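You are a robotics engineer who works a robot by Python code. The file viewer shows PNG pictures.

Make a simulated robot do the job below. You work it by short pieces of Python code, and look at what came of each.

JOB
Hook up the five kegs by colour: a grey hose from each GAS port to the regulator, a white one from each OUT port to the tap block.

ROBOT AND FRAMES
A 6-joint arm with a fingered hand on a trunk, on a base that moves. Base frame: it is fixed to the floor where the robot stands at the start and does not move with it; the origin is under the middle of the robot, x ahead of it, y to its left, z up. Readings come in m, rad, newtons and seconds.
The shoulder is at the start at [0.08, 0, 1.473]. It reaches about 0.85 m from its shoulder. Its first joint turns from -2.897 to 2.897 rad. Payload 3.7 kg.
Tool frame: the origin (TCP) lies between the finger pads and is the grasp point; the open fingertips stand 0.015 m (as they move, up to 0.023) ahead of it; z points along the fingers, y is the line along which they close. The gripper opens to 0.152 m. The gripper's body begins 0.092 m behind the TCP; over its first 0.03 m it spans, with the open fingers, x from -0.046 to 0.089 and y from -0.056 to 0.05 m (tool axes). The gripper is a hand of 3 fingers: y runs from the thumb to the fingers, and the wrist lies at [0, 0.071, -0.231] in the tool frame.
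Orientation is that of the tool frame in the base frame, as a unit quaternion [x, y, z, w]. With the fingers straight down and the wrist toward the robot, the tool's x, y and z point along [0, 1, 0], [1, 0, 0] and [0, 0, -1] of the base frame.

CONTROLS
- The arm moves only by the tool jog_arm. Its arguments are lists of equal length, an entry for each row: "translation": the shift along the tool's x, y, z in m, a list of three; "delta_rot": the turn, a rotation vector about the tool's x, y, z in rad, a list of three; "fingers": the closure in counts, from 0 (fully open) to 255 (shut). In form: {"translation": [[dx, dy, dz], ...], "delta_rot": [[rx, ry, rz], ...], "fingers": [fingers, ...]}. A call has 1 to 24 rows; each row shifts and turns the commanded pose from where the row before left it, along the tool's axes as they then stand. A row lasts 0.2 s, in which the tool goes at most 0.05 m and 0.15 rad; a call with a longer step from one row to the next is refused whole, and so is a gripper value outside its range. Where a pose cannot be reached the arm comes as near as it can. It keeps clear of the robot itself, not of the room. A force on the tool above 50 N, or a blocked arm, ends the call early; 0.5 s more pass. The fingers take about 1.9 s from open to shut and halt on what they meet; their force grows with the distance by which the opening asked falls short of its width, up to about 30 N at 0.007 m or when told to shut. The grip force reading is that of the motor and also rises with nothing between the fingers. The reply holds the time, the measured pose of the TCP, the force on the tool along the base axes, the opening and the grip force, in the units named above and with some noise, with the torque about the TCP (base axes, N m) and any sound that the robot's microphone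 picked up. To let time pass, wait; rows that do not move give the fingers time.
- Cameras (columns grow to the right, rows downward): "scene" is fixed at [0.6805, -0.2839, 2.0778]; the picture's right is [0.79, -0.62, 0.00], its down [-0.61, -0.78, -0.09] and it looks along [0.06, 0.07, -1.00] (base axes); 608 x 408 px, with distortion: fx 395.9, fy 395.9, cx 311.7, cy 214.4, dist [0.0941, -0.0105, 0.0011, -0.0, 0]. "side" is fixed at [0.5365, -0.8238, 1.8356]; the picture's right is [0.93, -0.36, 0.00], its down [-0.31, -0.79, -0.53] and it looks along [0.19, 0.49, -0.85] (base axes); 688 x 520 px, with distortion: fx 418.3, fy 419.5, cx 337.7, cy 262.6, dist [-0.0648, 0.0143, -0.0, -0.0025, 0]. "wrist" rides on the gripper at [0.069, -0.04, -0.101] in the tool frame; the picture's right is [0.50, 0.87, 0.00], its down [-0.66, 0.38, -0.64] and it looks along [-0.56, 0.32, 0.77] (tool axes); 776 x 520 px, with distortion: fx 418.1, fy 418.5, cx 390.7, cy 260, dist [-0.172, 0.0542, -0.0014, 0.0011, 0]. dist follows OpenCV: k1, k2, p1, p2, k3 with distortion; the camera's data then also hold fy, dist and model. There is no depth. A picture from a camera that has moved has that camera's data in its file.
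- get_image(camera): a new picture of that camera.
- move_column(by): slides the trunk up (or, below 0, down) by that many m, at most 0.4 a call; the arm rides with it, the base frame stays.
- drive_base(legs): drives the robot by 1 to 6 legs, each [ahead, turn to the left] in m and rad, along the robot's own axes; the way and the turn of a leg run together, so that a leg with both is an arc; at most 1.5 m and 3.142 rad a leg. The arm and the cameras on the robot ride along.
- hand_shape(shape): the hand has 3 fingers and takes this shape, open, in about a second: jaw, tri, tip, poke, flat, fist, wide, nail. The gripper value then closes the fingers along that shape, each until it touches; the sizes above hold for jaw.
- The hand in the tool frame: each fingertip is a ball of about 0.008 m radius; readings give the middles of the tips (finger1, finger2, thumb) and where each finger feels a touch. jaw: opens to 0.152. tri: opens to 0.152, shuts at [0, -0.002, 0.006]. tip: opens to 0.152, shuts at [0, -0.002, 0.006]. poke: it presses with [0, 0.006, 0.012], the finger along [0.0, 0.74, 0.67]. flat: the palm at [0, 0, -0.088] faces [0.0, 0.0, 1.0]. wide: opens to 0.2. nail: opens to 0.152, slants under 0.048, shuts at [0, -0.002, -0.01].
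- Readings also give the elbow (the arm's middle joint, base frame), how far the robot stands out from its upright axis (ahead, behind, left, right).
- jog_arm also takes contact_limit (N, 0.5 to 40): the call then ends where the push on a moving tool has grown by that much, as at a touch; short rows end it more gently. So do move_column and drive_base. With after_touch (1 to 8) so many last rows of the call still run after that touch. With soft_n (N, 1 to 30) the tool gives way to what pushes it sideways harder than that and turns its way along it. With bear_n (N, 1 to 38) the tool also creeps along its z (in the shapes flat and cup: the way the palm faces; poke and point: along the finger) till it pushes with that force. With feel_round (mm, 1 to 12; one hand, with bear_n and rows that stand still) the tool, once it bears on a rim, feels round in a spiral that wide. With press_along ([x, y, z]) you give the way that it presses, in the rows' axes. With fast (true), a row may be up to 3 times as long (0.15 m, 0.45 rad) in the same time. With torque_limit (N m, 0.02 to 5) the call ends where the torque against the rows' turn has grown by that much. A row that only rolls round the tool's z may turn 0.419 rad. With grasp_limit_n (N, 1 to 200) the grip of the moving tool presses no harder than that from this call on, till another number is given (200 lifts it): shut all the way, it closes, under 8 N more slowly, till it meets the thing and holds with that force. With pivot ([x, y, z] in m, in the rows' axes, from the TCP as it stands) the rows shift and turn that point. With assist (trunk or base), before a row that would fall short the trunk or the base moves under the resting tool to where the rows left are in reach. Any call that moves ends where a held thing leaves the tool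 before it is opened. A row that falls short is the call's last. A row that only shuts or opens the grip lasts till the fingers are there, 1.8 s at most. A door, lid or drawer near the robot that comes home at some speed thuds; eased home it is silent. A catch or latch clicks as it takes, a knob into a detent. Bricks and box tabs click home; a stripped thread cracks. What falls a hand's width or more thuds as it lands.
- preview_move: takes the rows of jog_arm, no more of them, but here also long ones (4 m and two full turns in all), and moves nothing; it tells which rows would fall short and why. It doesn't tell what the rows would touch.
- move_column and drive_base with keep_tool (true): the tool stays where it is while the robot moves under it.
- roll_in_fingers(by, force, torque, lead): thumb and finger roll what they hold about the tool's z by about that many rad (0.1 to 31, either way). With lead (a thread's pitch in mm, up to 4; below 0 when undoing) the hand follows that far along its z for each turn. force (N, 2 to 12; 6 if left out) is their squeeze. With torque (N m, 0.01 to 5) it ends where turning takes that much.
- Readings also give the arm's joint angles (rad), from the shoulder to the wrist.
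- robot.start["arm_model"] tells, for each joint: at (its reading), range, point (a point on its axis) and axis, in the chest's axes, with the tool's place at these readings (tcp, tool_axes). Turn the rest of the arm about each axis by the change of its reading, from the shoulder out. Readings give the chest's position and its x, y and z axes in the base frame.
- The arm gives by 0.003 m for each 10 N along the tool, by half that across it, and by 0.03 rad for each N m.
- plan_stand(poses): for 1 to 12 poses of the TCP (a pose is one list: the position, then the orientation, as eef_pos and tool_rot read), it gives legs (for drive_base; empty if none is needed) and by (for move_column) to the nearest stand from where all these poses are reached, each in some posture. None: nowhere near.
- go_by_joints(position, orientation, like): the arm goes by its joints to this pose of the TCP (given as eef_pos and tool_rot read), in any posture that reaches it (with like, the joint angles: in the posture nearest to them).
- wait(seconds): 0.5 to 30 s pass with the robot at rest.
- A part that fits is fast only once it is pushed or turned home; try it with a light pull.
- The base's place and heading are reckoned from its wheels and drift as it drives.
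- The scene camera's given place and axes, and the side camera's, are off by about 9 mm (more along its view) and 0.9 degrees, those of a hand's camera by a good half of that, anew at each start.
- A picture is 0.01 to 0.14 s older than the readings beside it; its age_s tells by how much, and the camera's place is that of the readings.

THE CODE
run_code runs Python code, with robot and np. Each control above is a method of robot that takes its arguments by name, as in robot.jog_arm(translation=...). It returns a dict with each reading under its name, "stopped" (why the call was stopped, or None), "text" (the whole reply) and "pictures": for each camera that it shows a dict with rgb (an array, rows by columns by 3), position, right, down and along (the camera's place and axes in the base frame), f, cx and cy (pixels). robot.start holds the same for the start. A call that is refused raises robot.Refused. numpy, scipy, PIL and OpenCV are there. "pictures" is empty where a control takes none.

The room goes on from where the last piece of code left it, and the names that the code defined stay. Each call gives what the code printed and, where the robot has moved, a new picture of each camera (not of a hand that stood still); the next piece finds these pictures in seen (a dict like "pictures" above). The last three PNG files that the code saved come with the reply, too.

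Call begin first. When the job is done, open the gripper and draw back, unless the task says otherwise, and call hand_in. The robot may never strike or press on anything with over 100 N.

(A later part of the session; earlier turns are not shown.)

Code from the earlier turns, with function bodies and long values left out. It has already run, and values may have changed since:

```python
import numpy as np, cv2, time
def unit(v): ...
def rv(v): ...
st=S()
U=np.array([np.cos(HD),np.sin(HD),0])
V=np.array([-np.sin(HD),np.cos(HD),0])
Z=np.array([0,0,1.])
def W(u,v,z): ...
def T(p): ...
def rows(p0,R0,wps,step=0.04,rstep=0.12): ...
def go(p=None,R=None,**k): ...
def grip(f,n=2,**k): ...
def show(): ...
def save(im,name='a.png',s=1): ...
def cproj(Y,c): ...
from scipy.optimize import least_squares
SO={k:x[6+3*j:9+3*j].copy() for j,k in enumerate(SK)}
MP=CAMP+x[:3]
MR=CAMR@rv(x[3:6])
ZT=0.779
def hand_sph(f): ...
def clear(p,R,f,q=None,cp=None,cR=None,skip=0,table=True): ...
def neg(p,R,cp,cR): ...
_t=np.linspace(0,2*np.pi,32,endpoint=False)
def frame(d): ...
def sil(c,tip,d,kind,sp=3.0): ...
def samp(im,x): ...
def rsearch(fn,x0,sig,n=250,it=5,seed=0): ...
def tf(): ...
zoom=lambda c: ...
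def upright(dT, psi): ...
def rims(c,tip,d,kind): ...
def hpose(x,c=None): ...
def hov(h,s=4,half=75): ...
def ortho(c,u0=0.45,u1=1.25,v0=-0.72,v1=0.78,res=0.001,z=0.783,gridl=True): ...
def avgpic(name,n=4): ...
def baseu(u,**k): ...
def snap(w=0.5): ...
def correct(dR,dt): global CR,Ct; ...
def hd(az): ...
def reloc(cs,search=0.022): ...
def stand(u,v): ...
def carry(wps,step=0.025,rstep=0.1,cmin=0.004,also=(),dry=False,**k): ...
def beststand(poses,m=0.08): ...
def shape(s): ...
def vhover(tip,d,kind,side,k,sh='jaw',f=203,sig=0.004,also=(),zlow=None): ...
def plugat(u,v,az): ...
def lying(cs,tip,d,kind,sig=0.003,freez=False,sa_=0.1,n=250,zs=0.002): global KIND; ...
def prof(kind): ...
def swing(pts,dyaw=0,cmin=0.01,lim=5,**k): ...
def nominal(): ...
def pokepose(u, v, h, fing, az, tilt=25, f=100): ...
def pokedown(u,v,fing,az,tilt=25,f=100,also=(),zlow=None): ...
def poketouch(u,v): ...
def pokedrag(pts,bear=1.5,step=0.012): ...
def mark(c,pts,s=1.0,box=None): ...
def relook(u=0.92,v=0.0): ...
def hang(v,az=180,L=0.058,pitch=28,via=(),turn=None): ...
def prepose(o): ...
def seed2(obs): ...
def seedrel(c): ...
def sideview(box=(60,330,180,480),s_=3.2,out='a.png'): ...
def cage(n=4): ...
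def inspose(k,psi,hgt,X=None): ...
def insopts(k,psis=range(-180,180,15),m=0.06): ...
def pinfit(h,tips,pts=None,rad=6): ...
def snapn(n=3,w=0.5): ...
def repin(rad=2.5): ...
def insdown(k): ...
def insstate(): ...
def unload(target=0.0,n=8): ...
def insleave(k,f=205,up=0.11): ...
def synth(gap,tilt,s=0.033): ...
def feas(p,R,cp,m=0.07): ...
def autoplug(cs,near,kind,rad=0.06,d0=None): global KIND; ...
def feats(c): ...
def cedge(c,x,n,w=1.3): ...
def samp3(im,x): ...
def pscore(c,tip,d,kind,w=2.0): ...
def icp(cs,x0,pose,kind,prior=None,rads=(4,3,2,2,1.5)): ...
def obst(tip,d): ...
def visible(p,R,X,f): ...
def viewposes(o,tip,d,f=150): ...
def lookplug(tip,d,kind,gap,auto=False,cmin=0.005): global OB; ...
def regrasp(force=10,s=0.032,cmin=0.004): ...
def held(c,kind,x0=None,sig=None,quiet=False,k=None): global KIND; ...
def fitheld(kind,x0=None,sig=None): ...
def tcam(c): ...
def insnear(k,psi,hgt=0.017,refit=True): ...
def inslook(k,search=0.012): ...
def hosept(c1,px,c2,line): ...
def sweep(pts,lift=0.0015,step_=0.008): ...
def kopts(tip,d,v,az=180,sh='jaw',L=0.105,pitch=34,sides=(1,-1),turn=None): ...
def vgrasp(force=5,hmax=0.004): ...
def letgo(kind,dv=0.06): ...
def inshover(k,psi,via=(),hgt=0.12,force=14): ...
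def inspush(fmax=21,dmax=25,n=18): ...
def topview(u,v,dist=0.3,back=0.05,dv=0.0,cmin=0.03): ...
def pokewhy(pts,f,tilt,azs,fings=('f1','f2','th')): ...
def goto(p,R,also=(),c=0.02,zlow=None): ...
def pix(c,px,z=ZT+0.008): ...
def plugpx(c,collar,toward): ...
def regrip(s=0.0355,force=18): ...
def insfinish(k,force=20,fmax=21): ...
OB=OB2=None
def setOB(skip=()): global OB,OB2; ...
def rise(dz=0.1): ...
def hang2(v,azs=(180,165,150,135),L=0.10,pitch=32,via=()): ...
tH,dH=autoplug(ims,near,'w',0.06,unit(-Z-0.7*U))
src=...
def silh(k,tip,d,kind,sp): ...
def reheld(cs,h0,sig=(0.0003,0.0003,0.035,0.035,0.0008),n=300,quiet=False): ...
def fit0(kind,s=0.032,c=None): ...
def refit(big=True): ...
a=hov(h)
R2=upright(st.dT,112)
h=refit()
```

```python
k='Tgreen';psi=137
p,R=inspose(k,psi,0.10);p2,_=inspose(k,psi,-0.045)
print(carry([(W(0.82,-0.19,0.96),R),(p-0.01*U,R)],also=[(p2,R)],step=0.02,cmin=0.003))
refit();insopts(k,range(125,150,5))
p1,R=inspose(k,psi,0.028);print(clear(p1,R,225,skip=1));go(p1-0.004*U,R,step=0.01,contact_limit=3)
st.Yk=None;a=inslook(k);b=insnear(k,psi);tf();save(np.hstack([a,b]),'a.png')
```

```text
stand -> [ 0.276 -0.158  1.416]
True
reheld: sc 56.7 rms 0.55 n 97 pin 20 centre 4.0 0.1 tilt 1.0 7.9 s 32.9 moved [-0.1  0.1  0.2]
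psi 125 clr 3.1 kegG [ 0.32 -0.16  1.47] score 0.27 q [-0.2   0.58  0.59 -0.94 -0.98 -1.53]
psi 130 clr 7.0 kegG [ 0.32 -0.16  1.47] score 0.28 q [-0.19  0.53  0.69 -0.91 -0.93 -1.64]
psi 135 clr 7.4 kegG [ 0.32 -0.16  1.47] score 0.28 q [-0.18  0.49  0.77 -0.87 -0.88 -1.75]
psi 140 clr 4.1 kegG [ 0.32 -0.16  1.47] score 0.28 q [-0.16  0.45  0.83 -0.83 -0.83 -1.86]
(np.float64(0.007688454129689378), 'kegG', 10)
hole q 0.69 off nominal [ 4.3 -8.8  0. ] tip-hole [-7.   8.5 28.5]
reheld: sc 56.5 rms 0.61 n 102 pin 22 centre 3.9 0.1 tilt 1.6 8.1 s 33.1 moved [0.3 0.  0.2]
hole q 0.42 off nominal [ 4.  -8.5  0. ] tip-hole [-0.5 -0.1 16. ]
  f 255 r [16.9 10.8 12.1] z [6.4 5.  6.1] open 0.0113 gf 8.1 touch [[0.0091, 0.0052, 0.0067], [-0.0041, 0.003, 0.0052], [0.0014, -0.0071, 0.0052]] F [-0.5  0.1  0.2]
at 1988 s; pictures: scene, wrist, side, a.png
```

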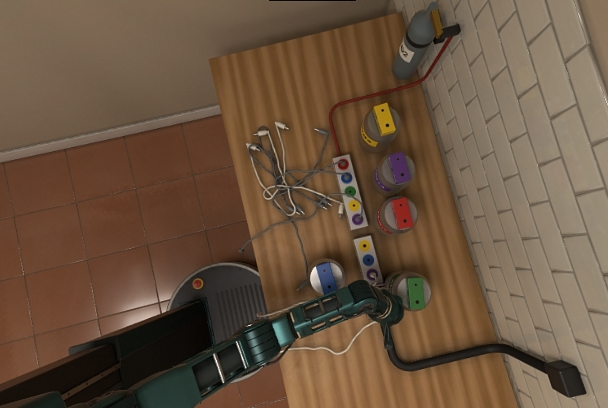

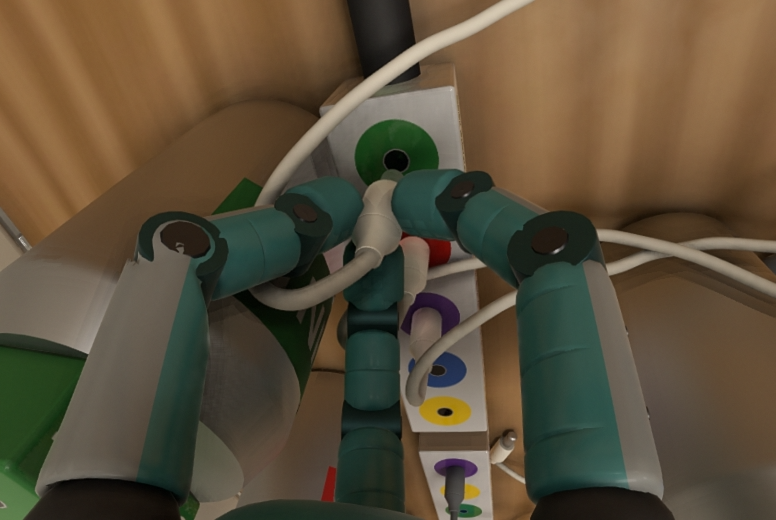

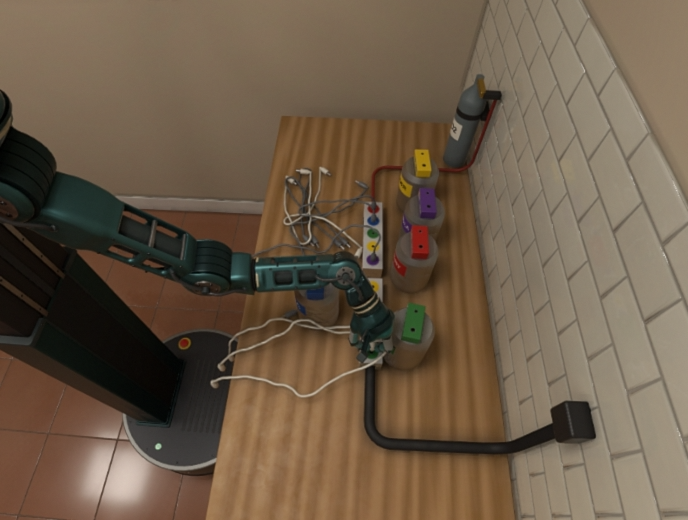

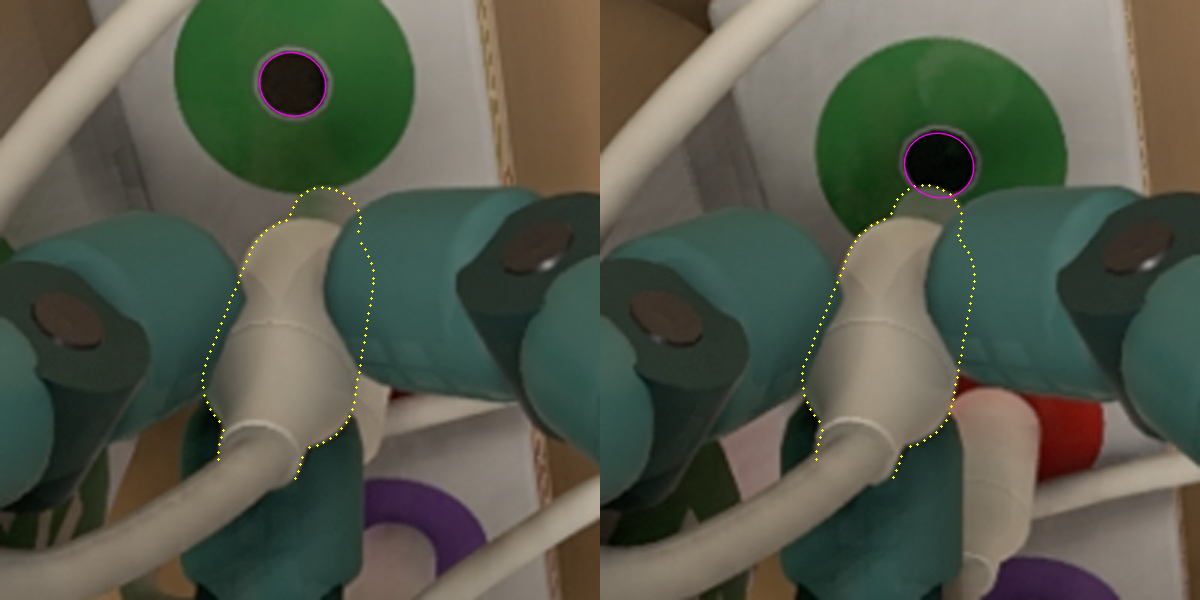

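```python
st.Y=SO[k]+W(0.0043,-0.0088,0);dd=st.Y-SO[k]
ok=insfinish(k,19);print(ok);save(zoom(st.c),'a.png')
if ok: c=insleave(k,f=216,up=0.14);correct(np.eye(3),-dd)
```

```text
left [-0.   0.2 -1.1]
STOPPED: stopped in row 9: the force on the tool changed by as much as was asked; th
tip-hole [ 0.8 -0.6 -4.4] F [-0.3  0.2  0.9] touch [[8.3, 4.6, 7.8], [-3.5, 4.0, 5.8], [0.8, -7.0, 4.4]]
NOT IN
False
at 1993 s; pictures: scene, wrist, side, a.png
```

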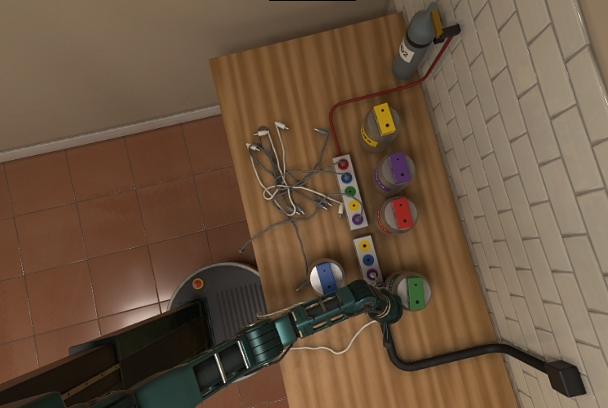

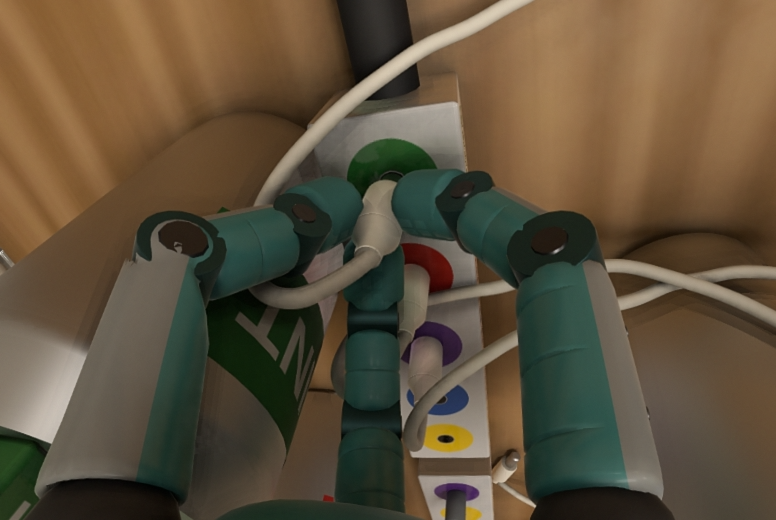

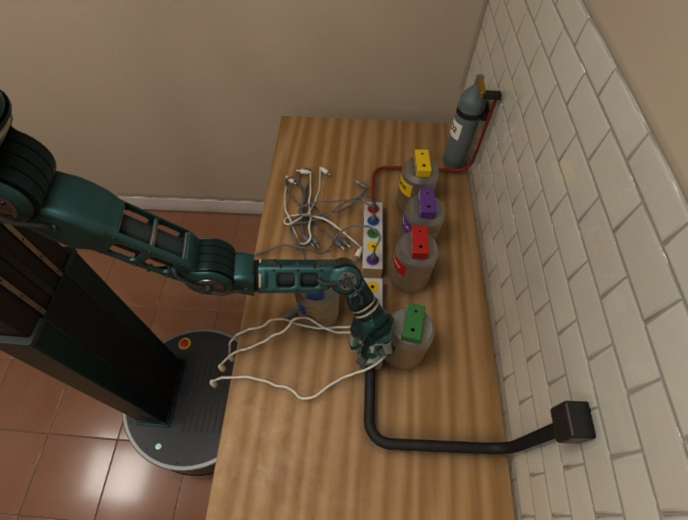

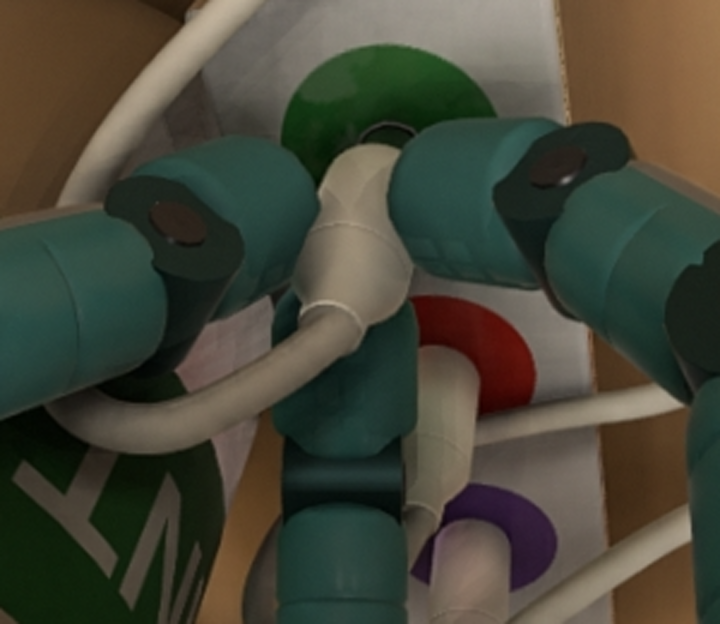

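```python
src='''
def insfinish(k,force=19,fmax=21,down=True):
    if down:
        dep=insdown(k)
        if dep<3.2: print('NOT IN');return False
    if st.h['x'][4]<0.0325:
        inspush(8,10.5,8);regrip(force=force)
    else: grip(255,3,grasp_limit_n=force)
    ok=inspush(fmax,25,20);snap();insstate();return ok
'''
exec(src);open('/workdir/runs/start0/lib9.py','a').write(src)
ok=insfinish(k,19,down=False);print(ok);save(zoom(st.c),'a.png')
if ok: c=insleave(k,f=216,up=0.14);correct(np.eye(3),-dd)
```

```text
>> heard: snap
5.8:3(1) 6.1:3(1) 5.7:5(2) 6.4:6(2) 9.4:5(2) 11.3:6(2) 11.5:7(1) 12.7:8(2) 13.0:11(2) 13.4:12(2) 13.9:15(3) 14.3:16(3) 17.2:16(3)
tip-hole [  1.4   0.9 -17.3] F [-1.8 -0.6 14.1] touch [[9.1, 5.9, 6.0], [-2.4, 4.1, 4.4], [1.1, -6.2, 3.1]]
True
  unload depth 15.9 F [0.8 1.1 0.6]
  unload depth 16.5 F [ 0.   0.7 -4.1]
  unload depth 16.8 F [ 0.5  0.7 -0.8]
pull test ok ['Rblue', 'Rpurple', 'Rred', 'Tgreen', 'Tpurple', 'Tred']
at 2029 s; pictures: scene, wrist, side, a.png
```

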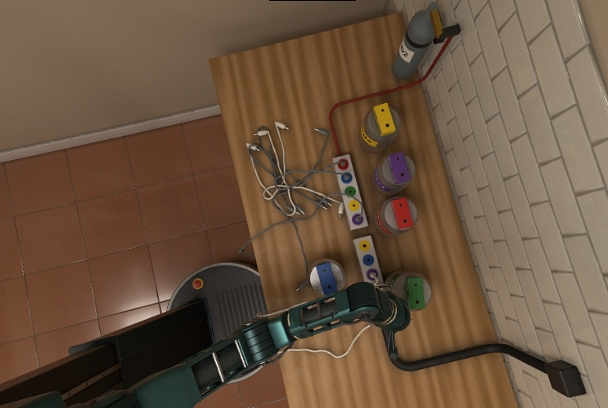

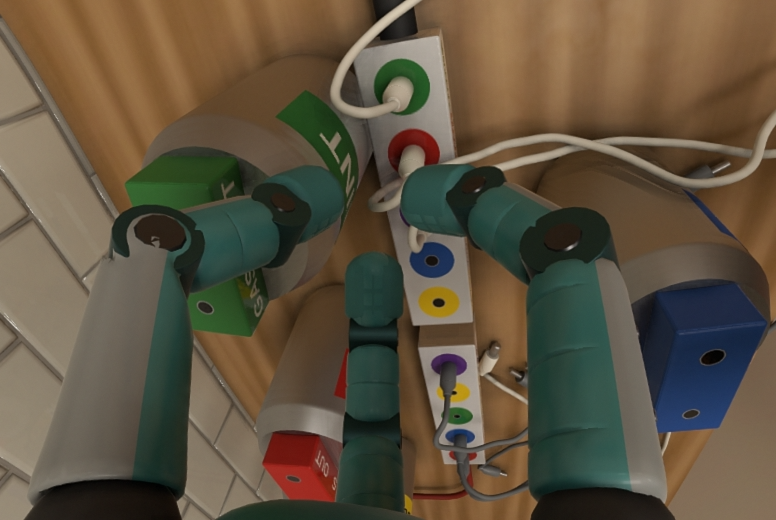

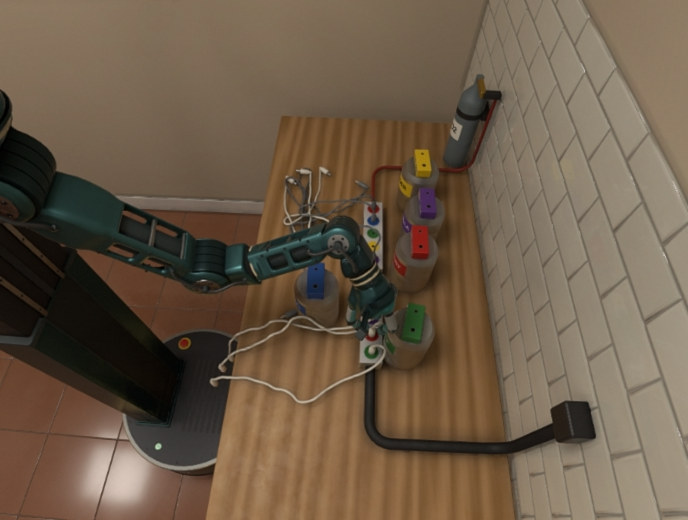

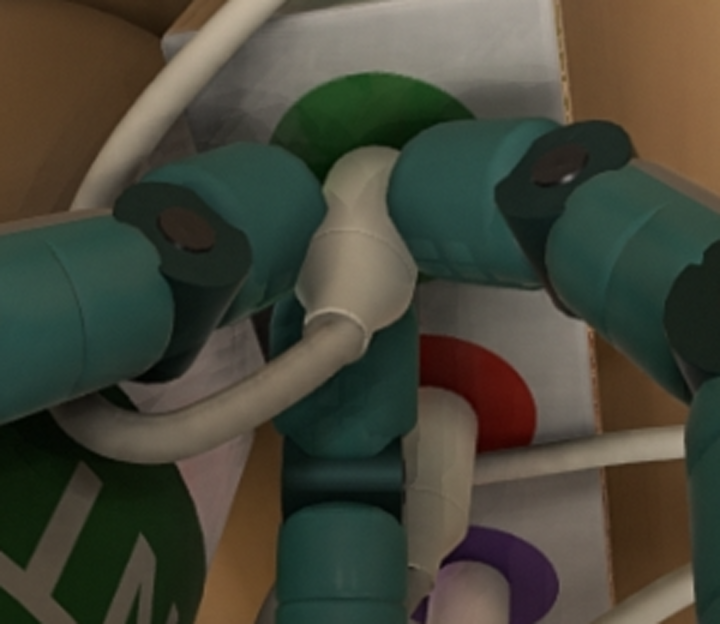

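```python
TAILS=[-0.14,-0.19,-0.235,0.1];setOB();rise(0.1)
stand(0.28,0.25);c=relook(0.92,0.12);c=snap();reloc(c,0.008)
grip(0,3);c=topview(0.70,0.28,0.38);cT=c
save(ortho(c,0.45,0.98,-0.1,0.62,0.0006),'a.png');show()
```

```text
stand [0.2764 0.2385 1.4708] heading -0.2
  stand -> [0.24  0.237 1.472]
reloc n 6 of 6 shift [0.3 2.  0. ] turn -0.01 deg res 0.6
reloc n 6 of 6 shift [ 0.1 -0.2  0. ] turn -0.01 deg res 0.7
uvz [0.6692 0.2749 1.0328] z-axis [ 0.4245 -0.5541 -0.7161] y-axis [-0.8906 -0.113  -0.4405] q [-0.693 -0.152  1.995 -1.145 -1.182 -2.594] F [0.0, 0.6, 0.0] open 0.151 gf 0.0 chest [0.2401 0.2394 1.4713]
at 2059 s; pictures: scene, wrist, side, a.png
```

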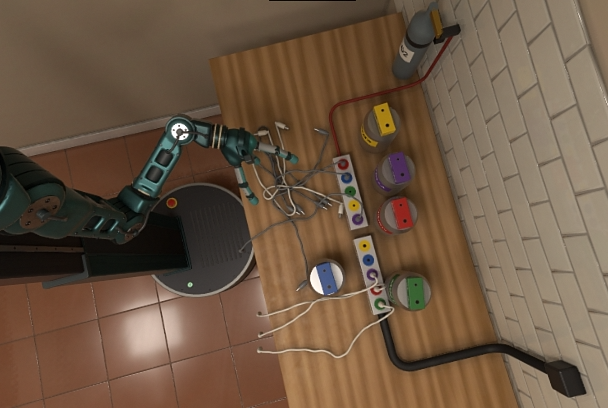

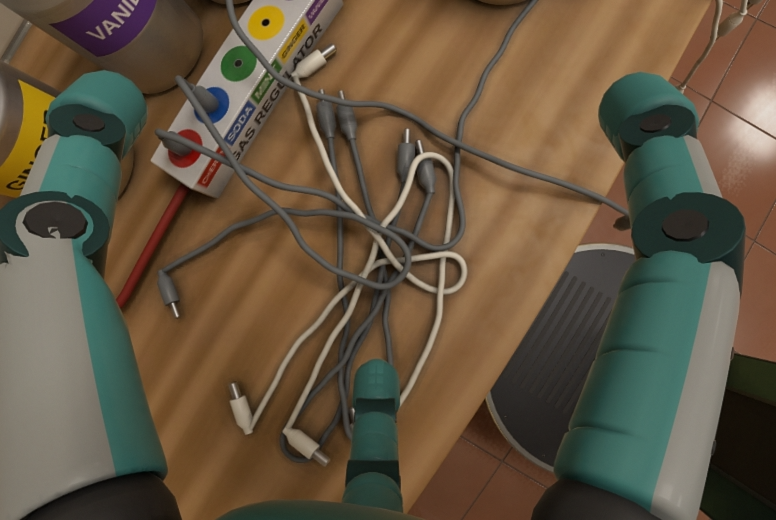

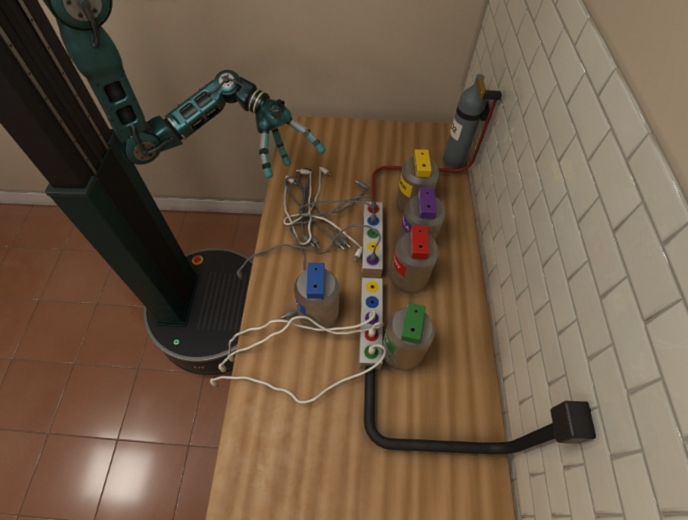

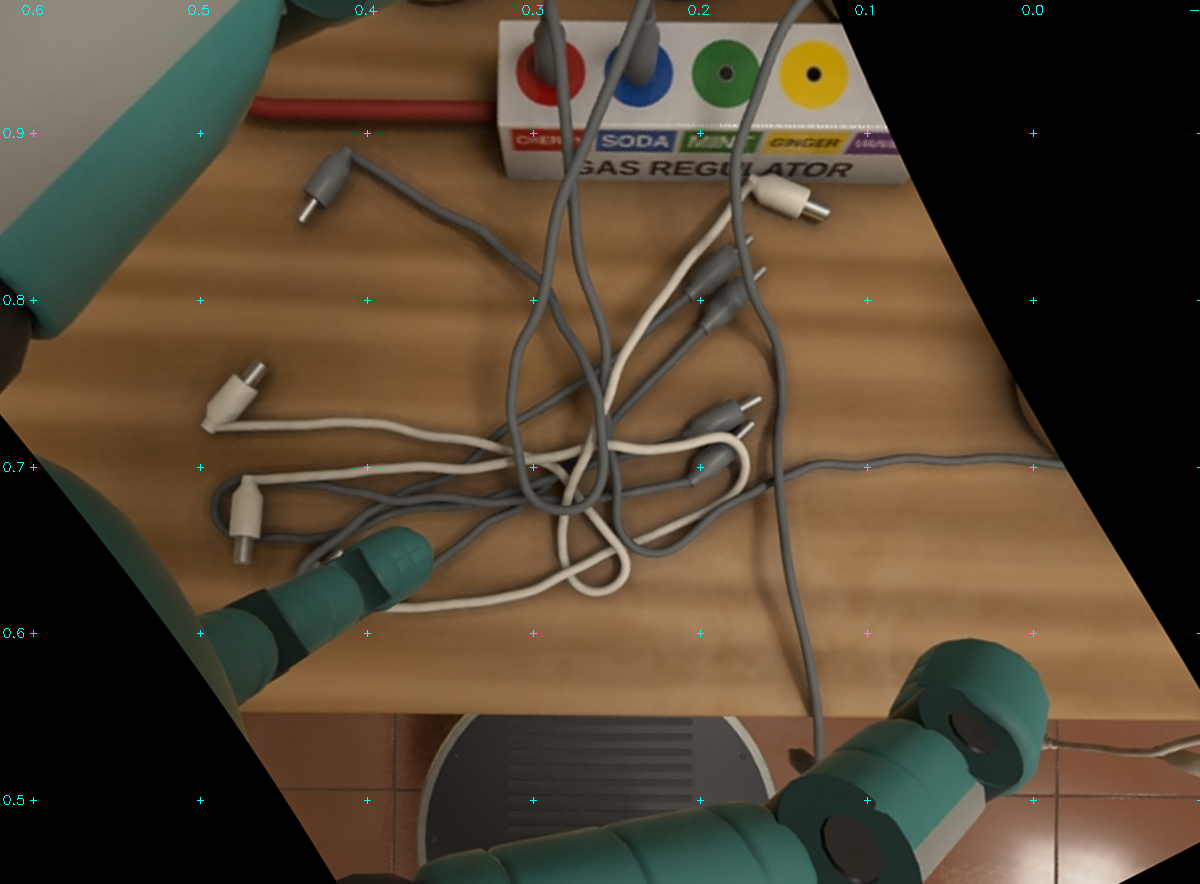

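```python
src='''
def hose3d(cs,u,v,az,lat=0.016,hmax=0.04,L=0.012):
    best=(-9,);ts=np.linspace(-L,L,9)[:,None]
    for c in cs: feats(c)
    for da in (-15,0,15):
      for sl in (-0.2,0,0.2):
        a=hd(az+da)+sl*Z;n=hd(az+da+90);O,H=np.meshgrid(np.arange(-lat,lat+1e-6,0.0007),np.arange(0.003,hmax,0.001));C=W(u,v,ZT)+O[...,None]*n+H[...,None]*Z;X=C[:,:,None]+ts*a;sc=0
        for c in cs:
            e=unit(np.cross(a,C.mean((0,1))-c['position']));m=c['pn']*(1-c['teal'])
            f=lambda o:samp(m,cproj((X+o*e-c['position'])@c['Rc'],c))
            sc=sc+((f(0)+f(0.0018)+f(-0.0018))/3-(f(0.0048)+f(-0.0048))/2).mean(-1)/len(cs)
        i,j=np.unravel_index(sc.argmax(),sc.shape)
        if sc[i,j]>best[0]: best=(sc[i,j],C[i,j],az+da)
    print('hose3d score %.2f'%best[0],T(best[1]),'az',best[2]);return best[0],T(best[1])
def pokebest(pts,f=100,tilt=25,cmin=0.012,azs=range(-180,180,30)):
    out=[];H=hand_sph(f)
    for fing in ('f1','f2','th'):
        for az in azs:
            L=[pokepose(u,v,0,fing,az,tilt,f) for u,v in pts];ps=rows(*L[0],L[1:],0.02)[2]+L[:1];cl=min(clear(p+0.002*Z,R,f,table=False)[0] for p,R in ps)
            if cl<cmin: continue
            if OB is not None and min((np.linalg.norm((p+H[7:,:3]@R.T)[:,None]-OB[OB[:,2]>0.8][None],axis=2)-H[7:,3:4]).min() for p,R in ps)<0.012: continue
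            b=beststand([(L[0][0]+0.06*Z,L[0][1])]+L)
            if b is not None: out.append((b[0]+min(cl,0.04)-0.03*np.abs(neg(*L[0],b[1],st.cR)-st.q).sum(),fing,az))
    o=max(out);print('poke',o);return o[1],o[2]
def hosedrag(cs,u,v,az,to,f=100,tilt=25,azs=range(-180,180,30),bear=2):
    global OB
    fing,a=pokebest([(u,v)]+list(to),f,tilt,azs=azs);shape('jaw');grip(f,grasp_limit_n=200);st.poke=(fing,a,tilt,f)
    p,R=pokepose(u,v,0.075,*st.poke);goto(p,R,also=[pokepose(x,y,0,*st.poke) for x,y in [(u,v)]+list(to)],c=0.008);c=snap()
    sc,X=hose3d(list(cs)+[c],u,v,az)
    if sc<0.5: return False
    p,R=pokepose(X[0],X[1],max(0.03,X[2]-ZT+0.01),*st.poke);go(p,R,step=0.015);snap();go(p,R)
    hh=poketouch(X[0],X[1]);ok=hh>0.0035
    if ok: pokedrag(to,bear=bear,step=0.008)
    go(st.p+0.05*Z,step=0.012);return ok
'''
exec(src);open('/workdir/runs/start0/lib9.py','a').write(src)
print(hosedrag([cT],0.665,0.151,5,[(0.62,0.115),(0.562,0.075)]))
```

```text
poke (np.float64(0.24940470563762523), 'f2', 60)
hose3d score 0.85 [0.6645 0.1567 0.803 ] az 5
STOPPED: stopped in row 14: the force on the tool changed by as much as was asked; t
touch height 3.8 None
 at [0.596 0.073 0.82 ] F [-0.3 -0.1  0.5]
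 at [0.539 0.034 0.818] F [0.5 0.7 2.4]
True
at 2077 s; pictures: scene, wrist, side
```

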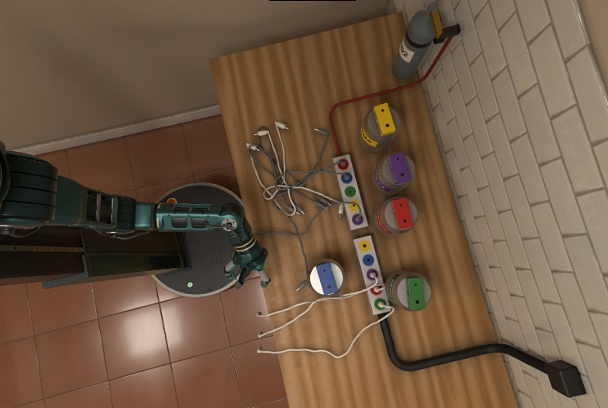

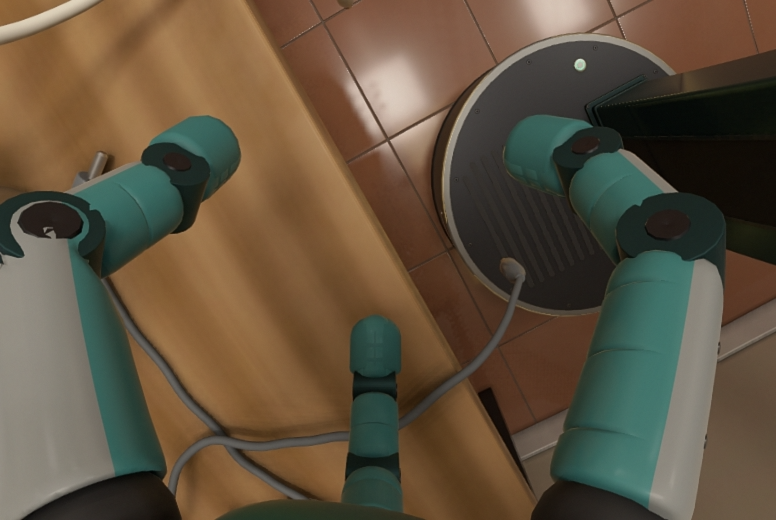

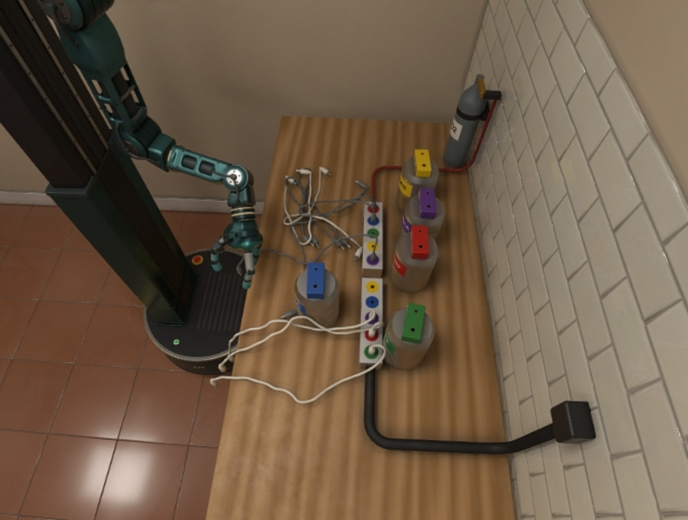

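```python
src='''
def nudge(pts,f=100,tilt=25,azs=range(-180,180,30),hmax=0.0045,lift=0.001,cmin=0.012):
    fing,a=pokebest(pts,f,tilt,cmin,azs=azs);c=pokedown(*pts[0],fing,a,tilt,f,also=pts[1:]);im=mark(c,pts[:1])
    hh=poketouch(*pts[0]);ok=hh<hmax
    if ok: ok=sweep(pts[1:],lift)
    go(st.p+0.06*Z,step=0.012,contact_limit=4);snap();return ok,im
'''
exec(src);open('/workdir/runs/start0/lib9.py','a').write(src)
C=np.array([0.725,0.495]);pts=[(0.750,0.453)]+[tuple(C+0.046*np.array([np.cos(a),np.sin(a)])) for a in np.radians([-35,-10,15,40,62])]
ok,im=nudge(pts,azs=(180,-150,150,120,-120));print(ok)
rise(0.1);grip(0,3);c=topview(0.70,0.36,0.36);cT=c
save(ortho(c,0.45,0.98,-0.04,0.68,0.0006),'a.png')
```

```text
poke (np.float64(0.23160307181276044), 'f2', 150)
  stand -> [0.351 0.24  1.473]
STOPPED: stopped in row 15: the force on the tool changed by as much as was asked; t
touch height 1.7 [None, [-0.0483, 0.0268, 0.0162], None]
STOPPED: stopped in row 10: the force on the tool changed by as much as was asked; t
False
at 2106 s; pictures: scene, wrist, side, a.png
```

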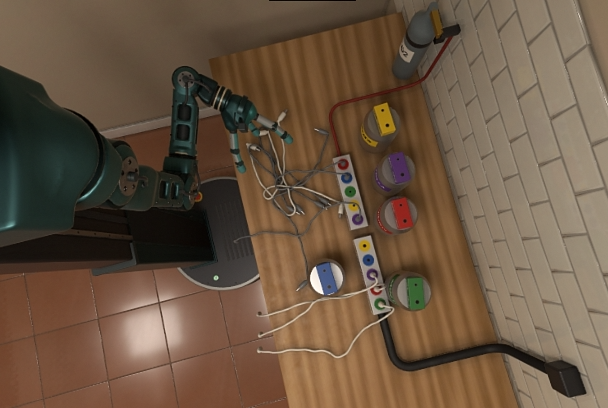

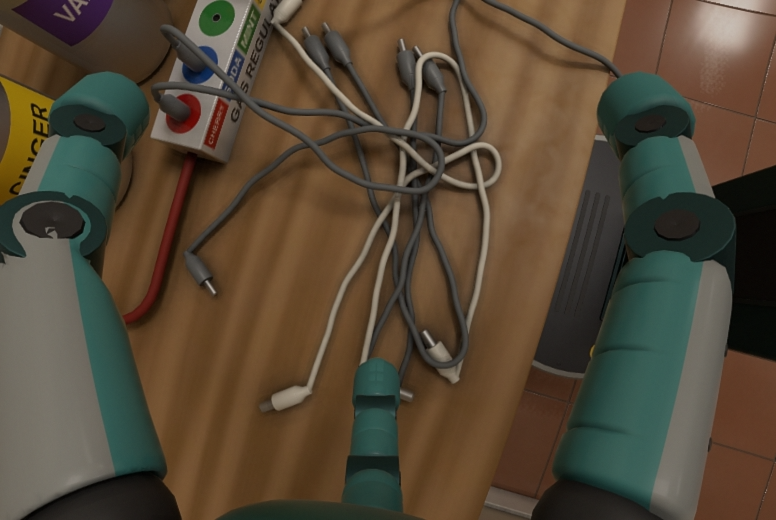

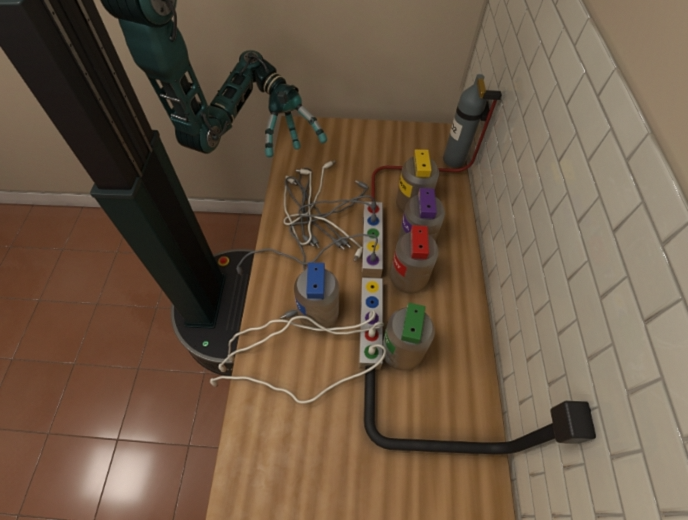

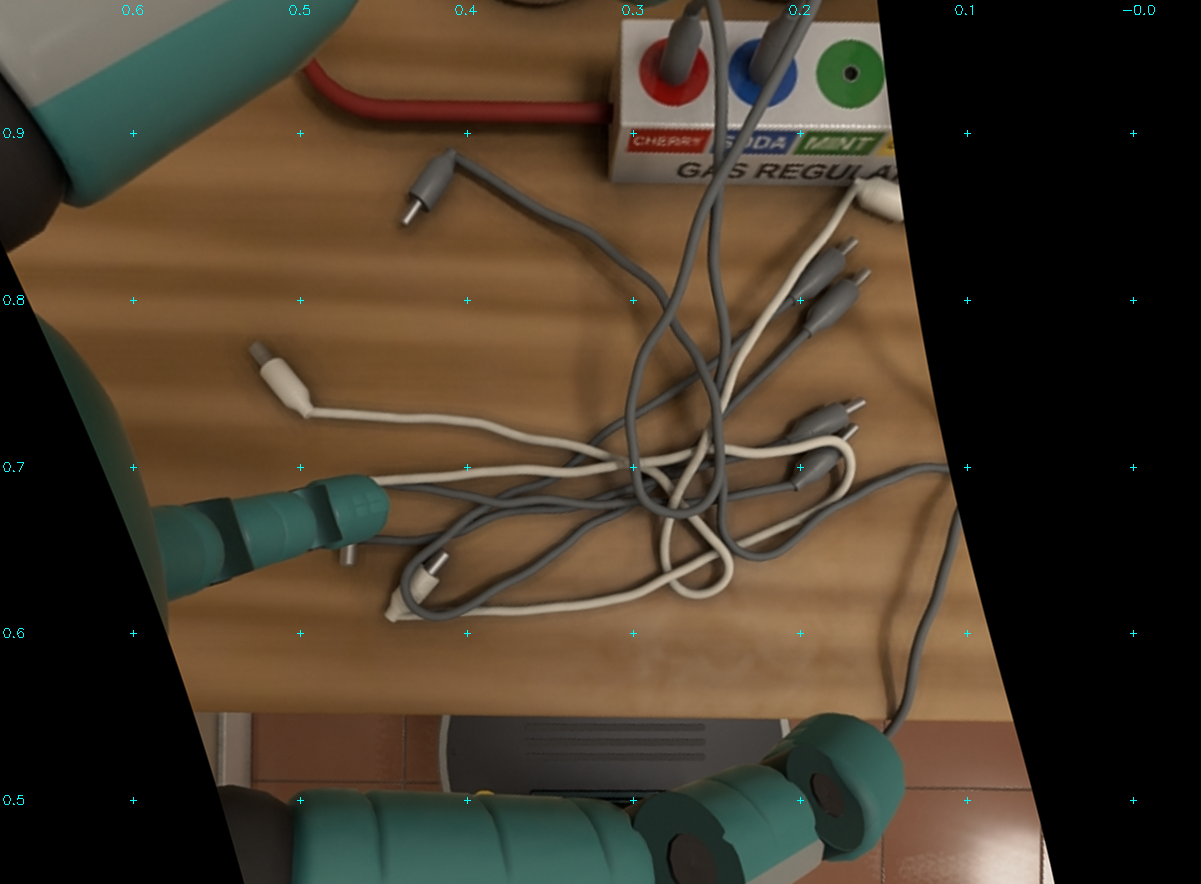

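```python
tip,d=lying(cT,*plugat(0.773,0.528,40),'w',sig=0.003);kopts(tip,d,0.54,az=160)
```

```text
fit score 0.97 rms 0.07 n 61 tip [0.7705 0.5257 0.787 ] az 40.5 el 0.0 moved [-2.5 -2.3 -0. ]
side 1 k 1 phi -109 [0.36 0.24 1.47] q7 -2.15 clr 0.134 block hang fails at 11/23
side 1 k 2 phi 11 [0.4  0.24 1.47] q7 1.18 clr 0.173 kegY hang fails at 19/23
side -1 k 0 phi -49 [0.36 0.24 1.47] q7 2.17 clr 0.171 block hang (2, array([0.36, 0.24, 1.37]))
side -1 k 2 phi -169 [0.4  0.24 1.47] q7 -1.05 clr 0.171 block hang (2, array([0.28, 0.24, 1.42]))
at 2106 s; pictures: none, as the robot has not moved
```

```python
save(vhover(tip,d,'w',-1,0),'a.png')
if st.fit>0.5 and vgrasp(7):
    nominal();print(hang(0.54,az=160,L=0.11,pitch=34,via=[(0.66,0.54,0.83)]));c=snap()
```

```text
fit score 0.84 rms 0.20 n 136 tip [0.7714 0.5248 0.787 ] az 38.8 el 0.0 moved [ 0.9 -0.9  0. ]
STOPPED: stopped in row 14: the force on the tool changed by as much as was asked; t
touch height 2.6 [None, None, [0.0009, -0.0263, 0.0164]]
  f 255 r [17.9 15.2 16.1] z [4.4 5.1 5.4] open 0.0198 gf 4.9 touch [[0.01, 0.006, 0.0047], [-0.0077, 0.0108, 0.0048], [0.0021, -0.0103, 0.0063]] F [ 0.2 -0.   0.1]
  stand -> [0.32  0.24  1.422]
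  f 255 r [17.9 15.7 15.8] z [4.4 4.5 6.2] open 0.0197 gf 4.4 touch [[0.009, 0.0058, 0.0045], [-0.0094, 0.0108, 0.0056], [0.0022, -0.0113, 0.0055]] F [ 0.4  0.5 -0.2]
True
at 2144 s; pictures: scene, wrist, side, a.png
```

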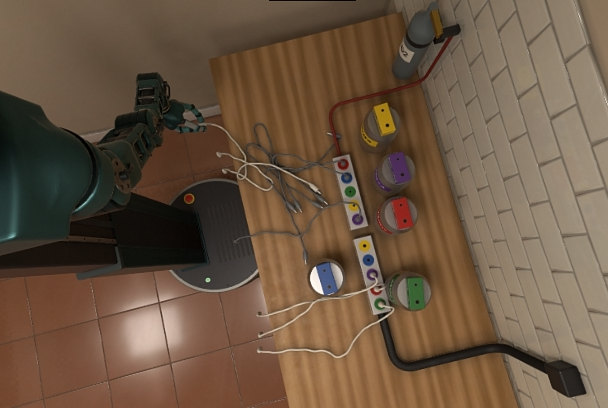

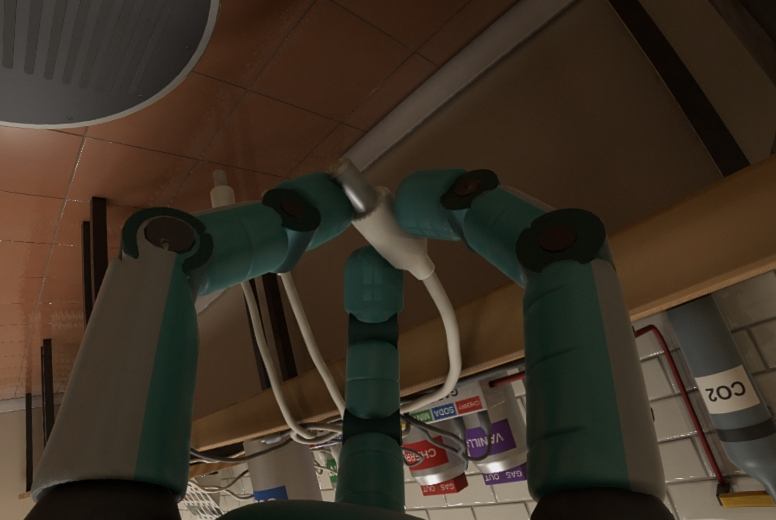

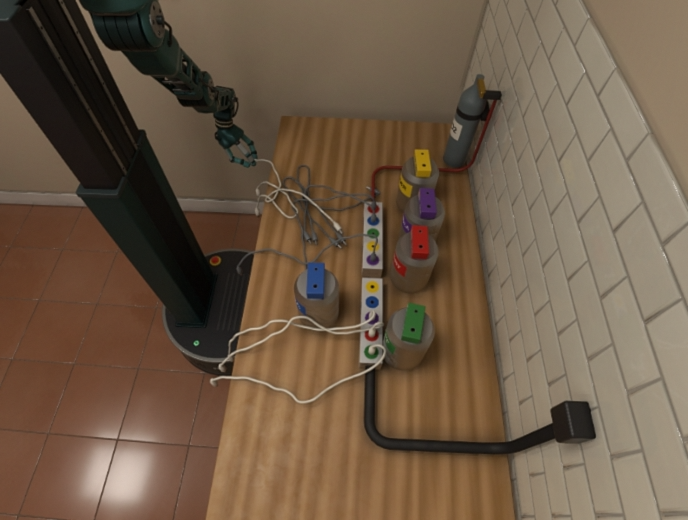

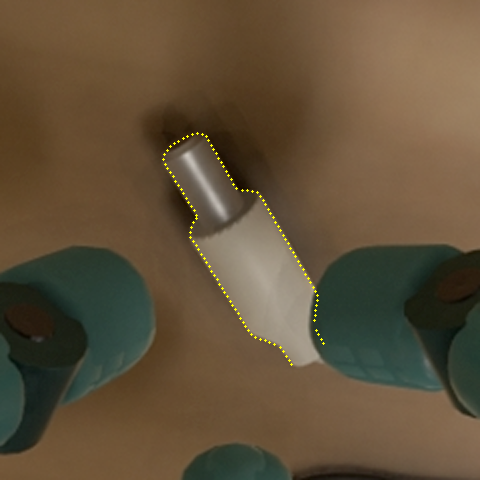

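```python
s=avgpic('scene');save(ortho(s,0.42,0.95,0.0,0.66,0.0006),'a.png')
s2=avgpic('side');save(s2['rgb'][140:290,220:400],'b.png',6)
```

```text
at 2144 s; pictures: a.png, b.png
```

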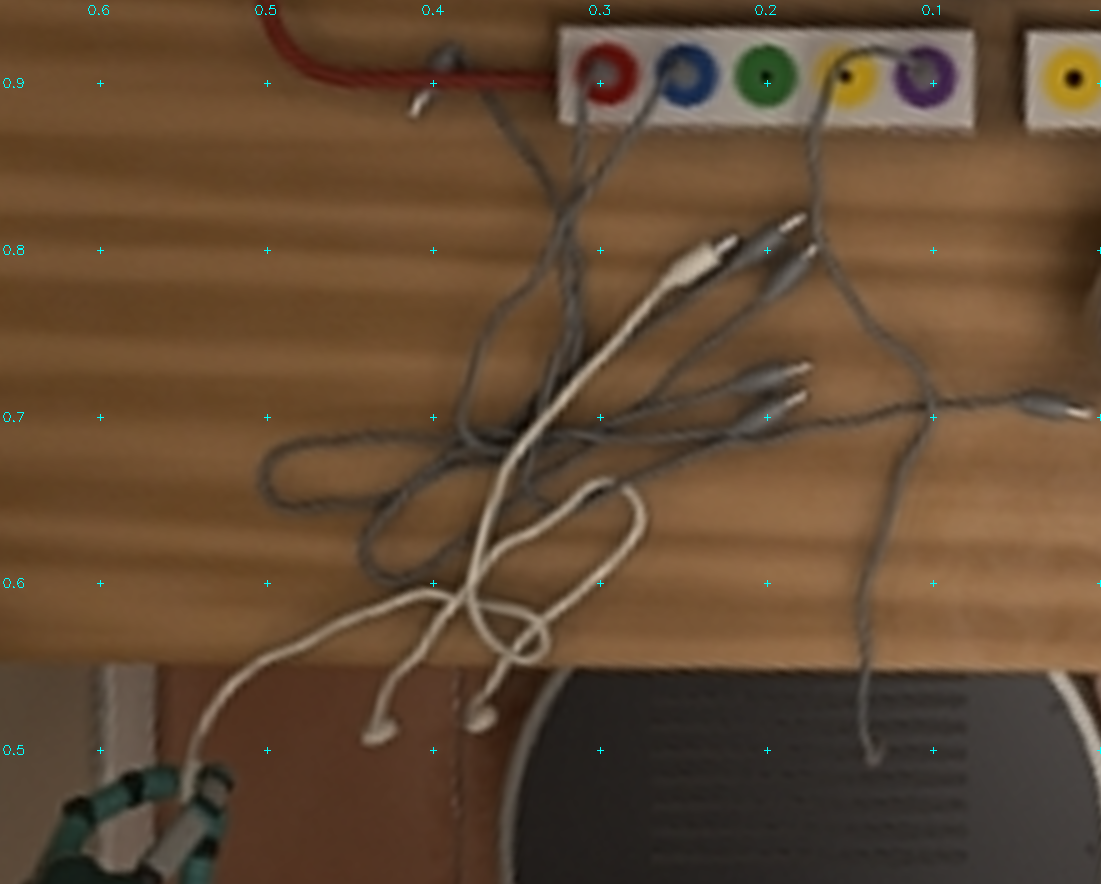

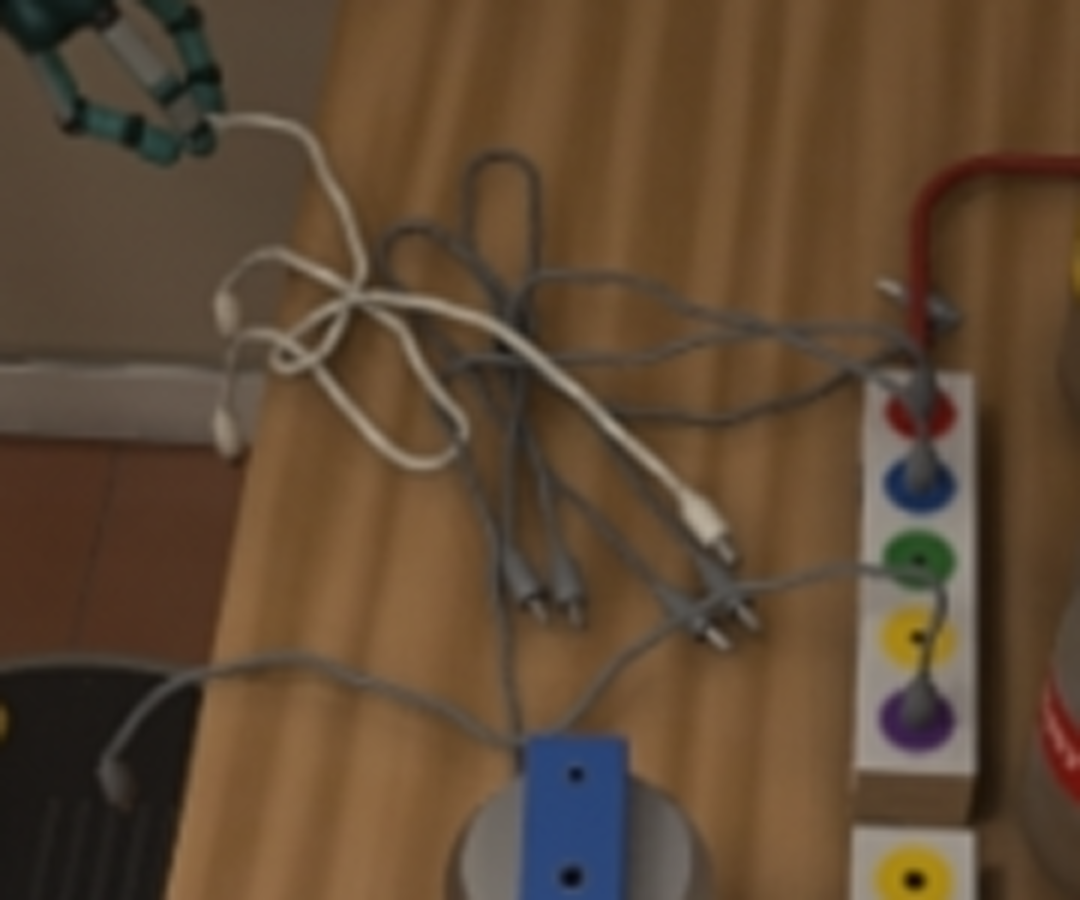

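```python
grip(190,3);c0=snap(1.0);t0,d0=seedrel(c0);go(st.p+0.06*Z-0.03*U,step=0.012);grip(120);ims=[snap(1.0)]
go(st.p-0.07*V-0.01*U,step=0.02);ims.append(snap(1.0));save(np.hstack([c['rgb'] for c in ims]),'a.png');show()
```

```text
uvz [0.423  0.498  0.7934] z-axis [ 0.5231 -0.199  -0.8287] y-axis [0.8476 0.223  0.4814] q [-1.691  0.093  1.363  0.182 -1.738  1.625] F [0.4, -0.4, -0.1] open 0.0796 gf 0.1 chest [0.3194 0.2401 1.4199]
at 2154 s; pictures: scene, wrist, side, a.png
```

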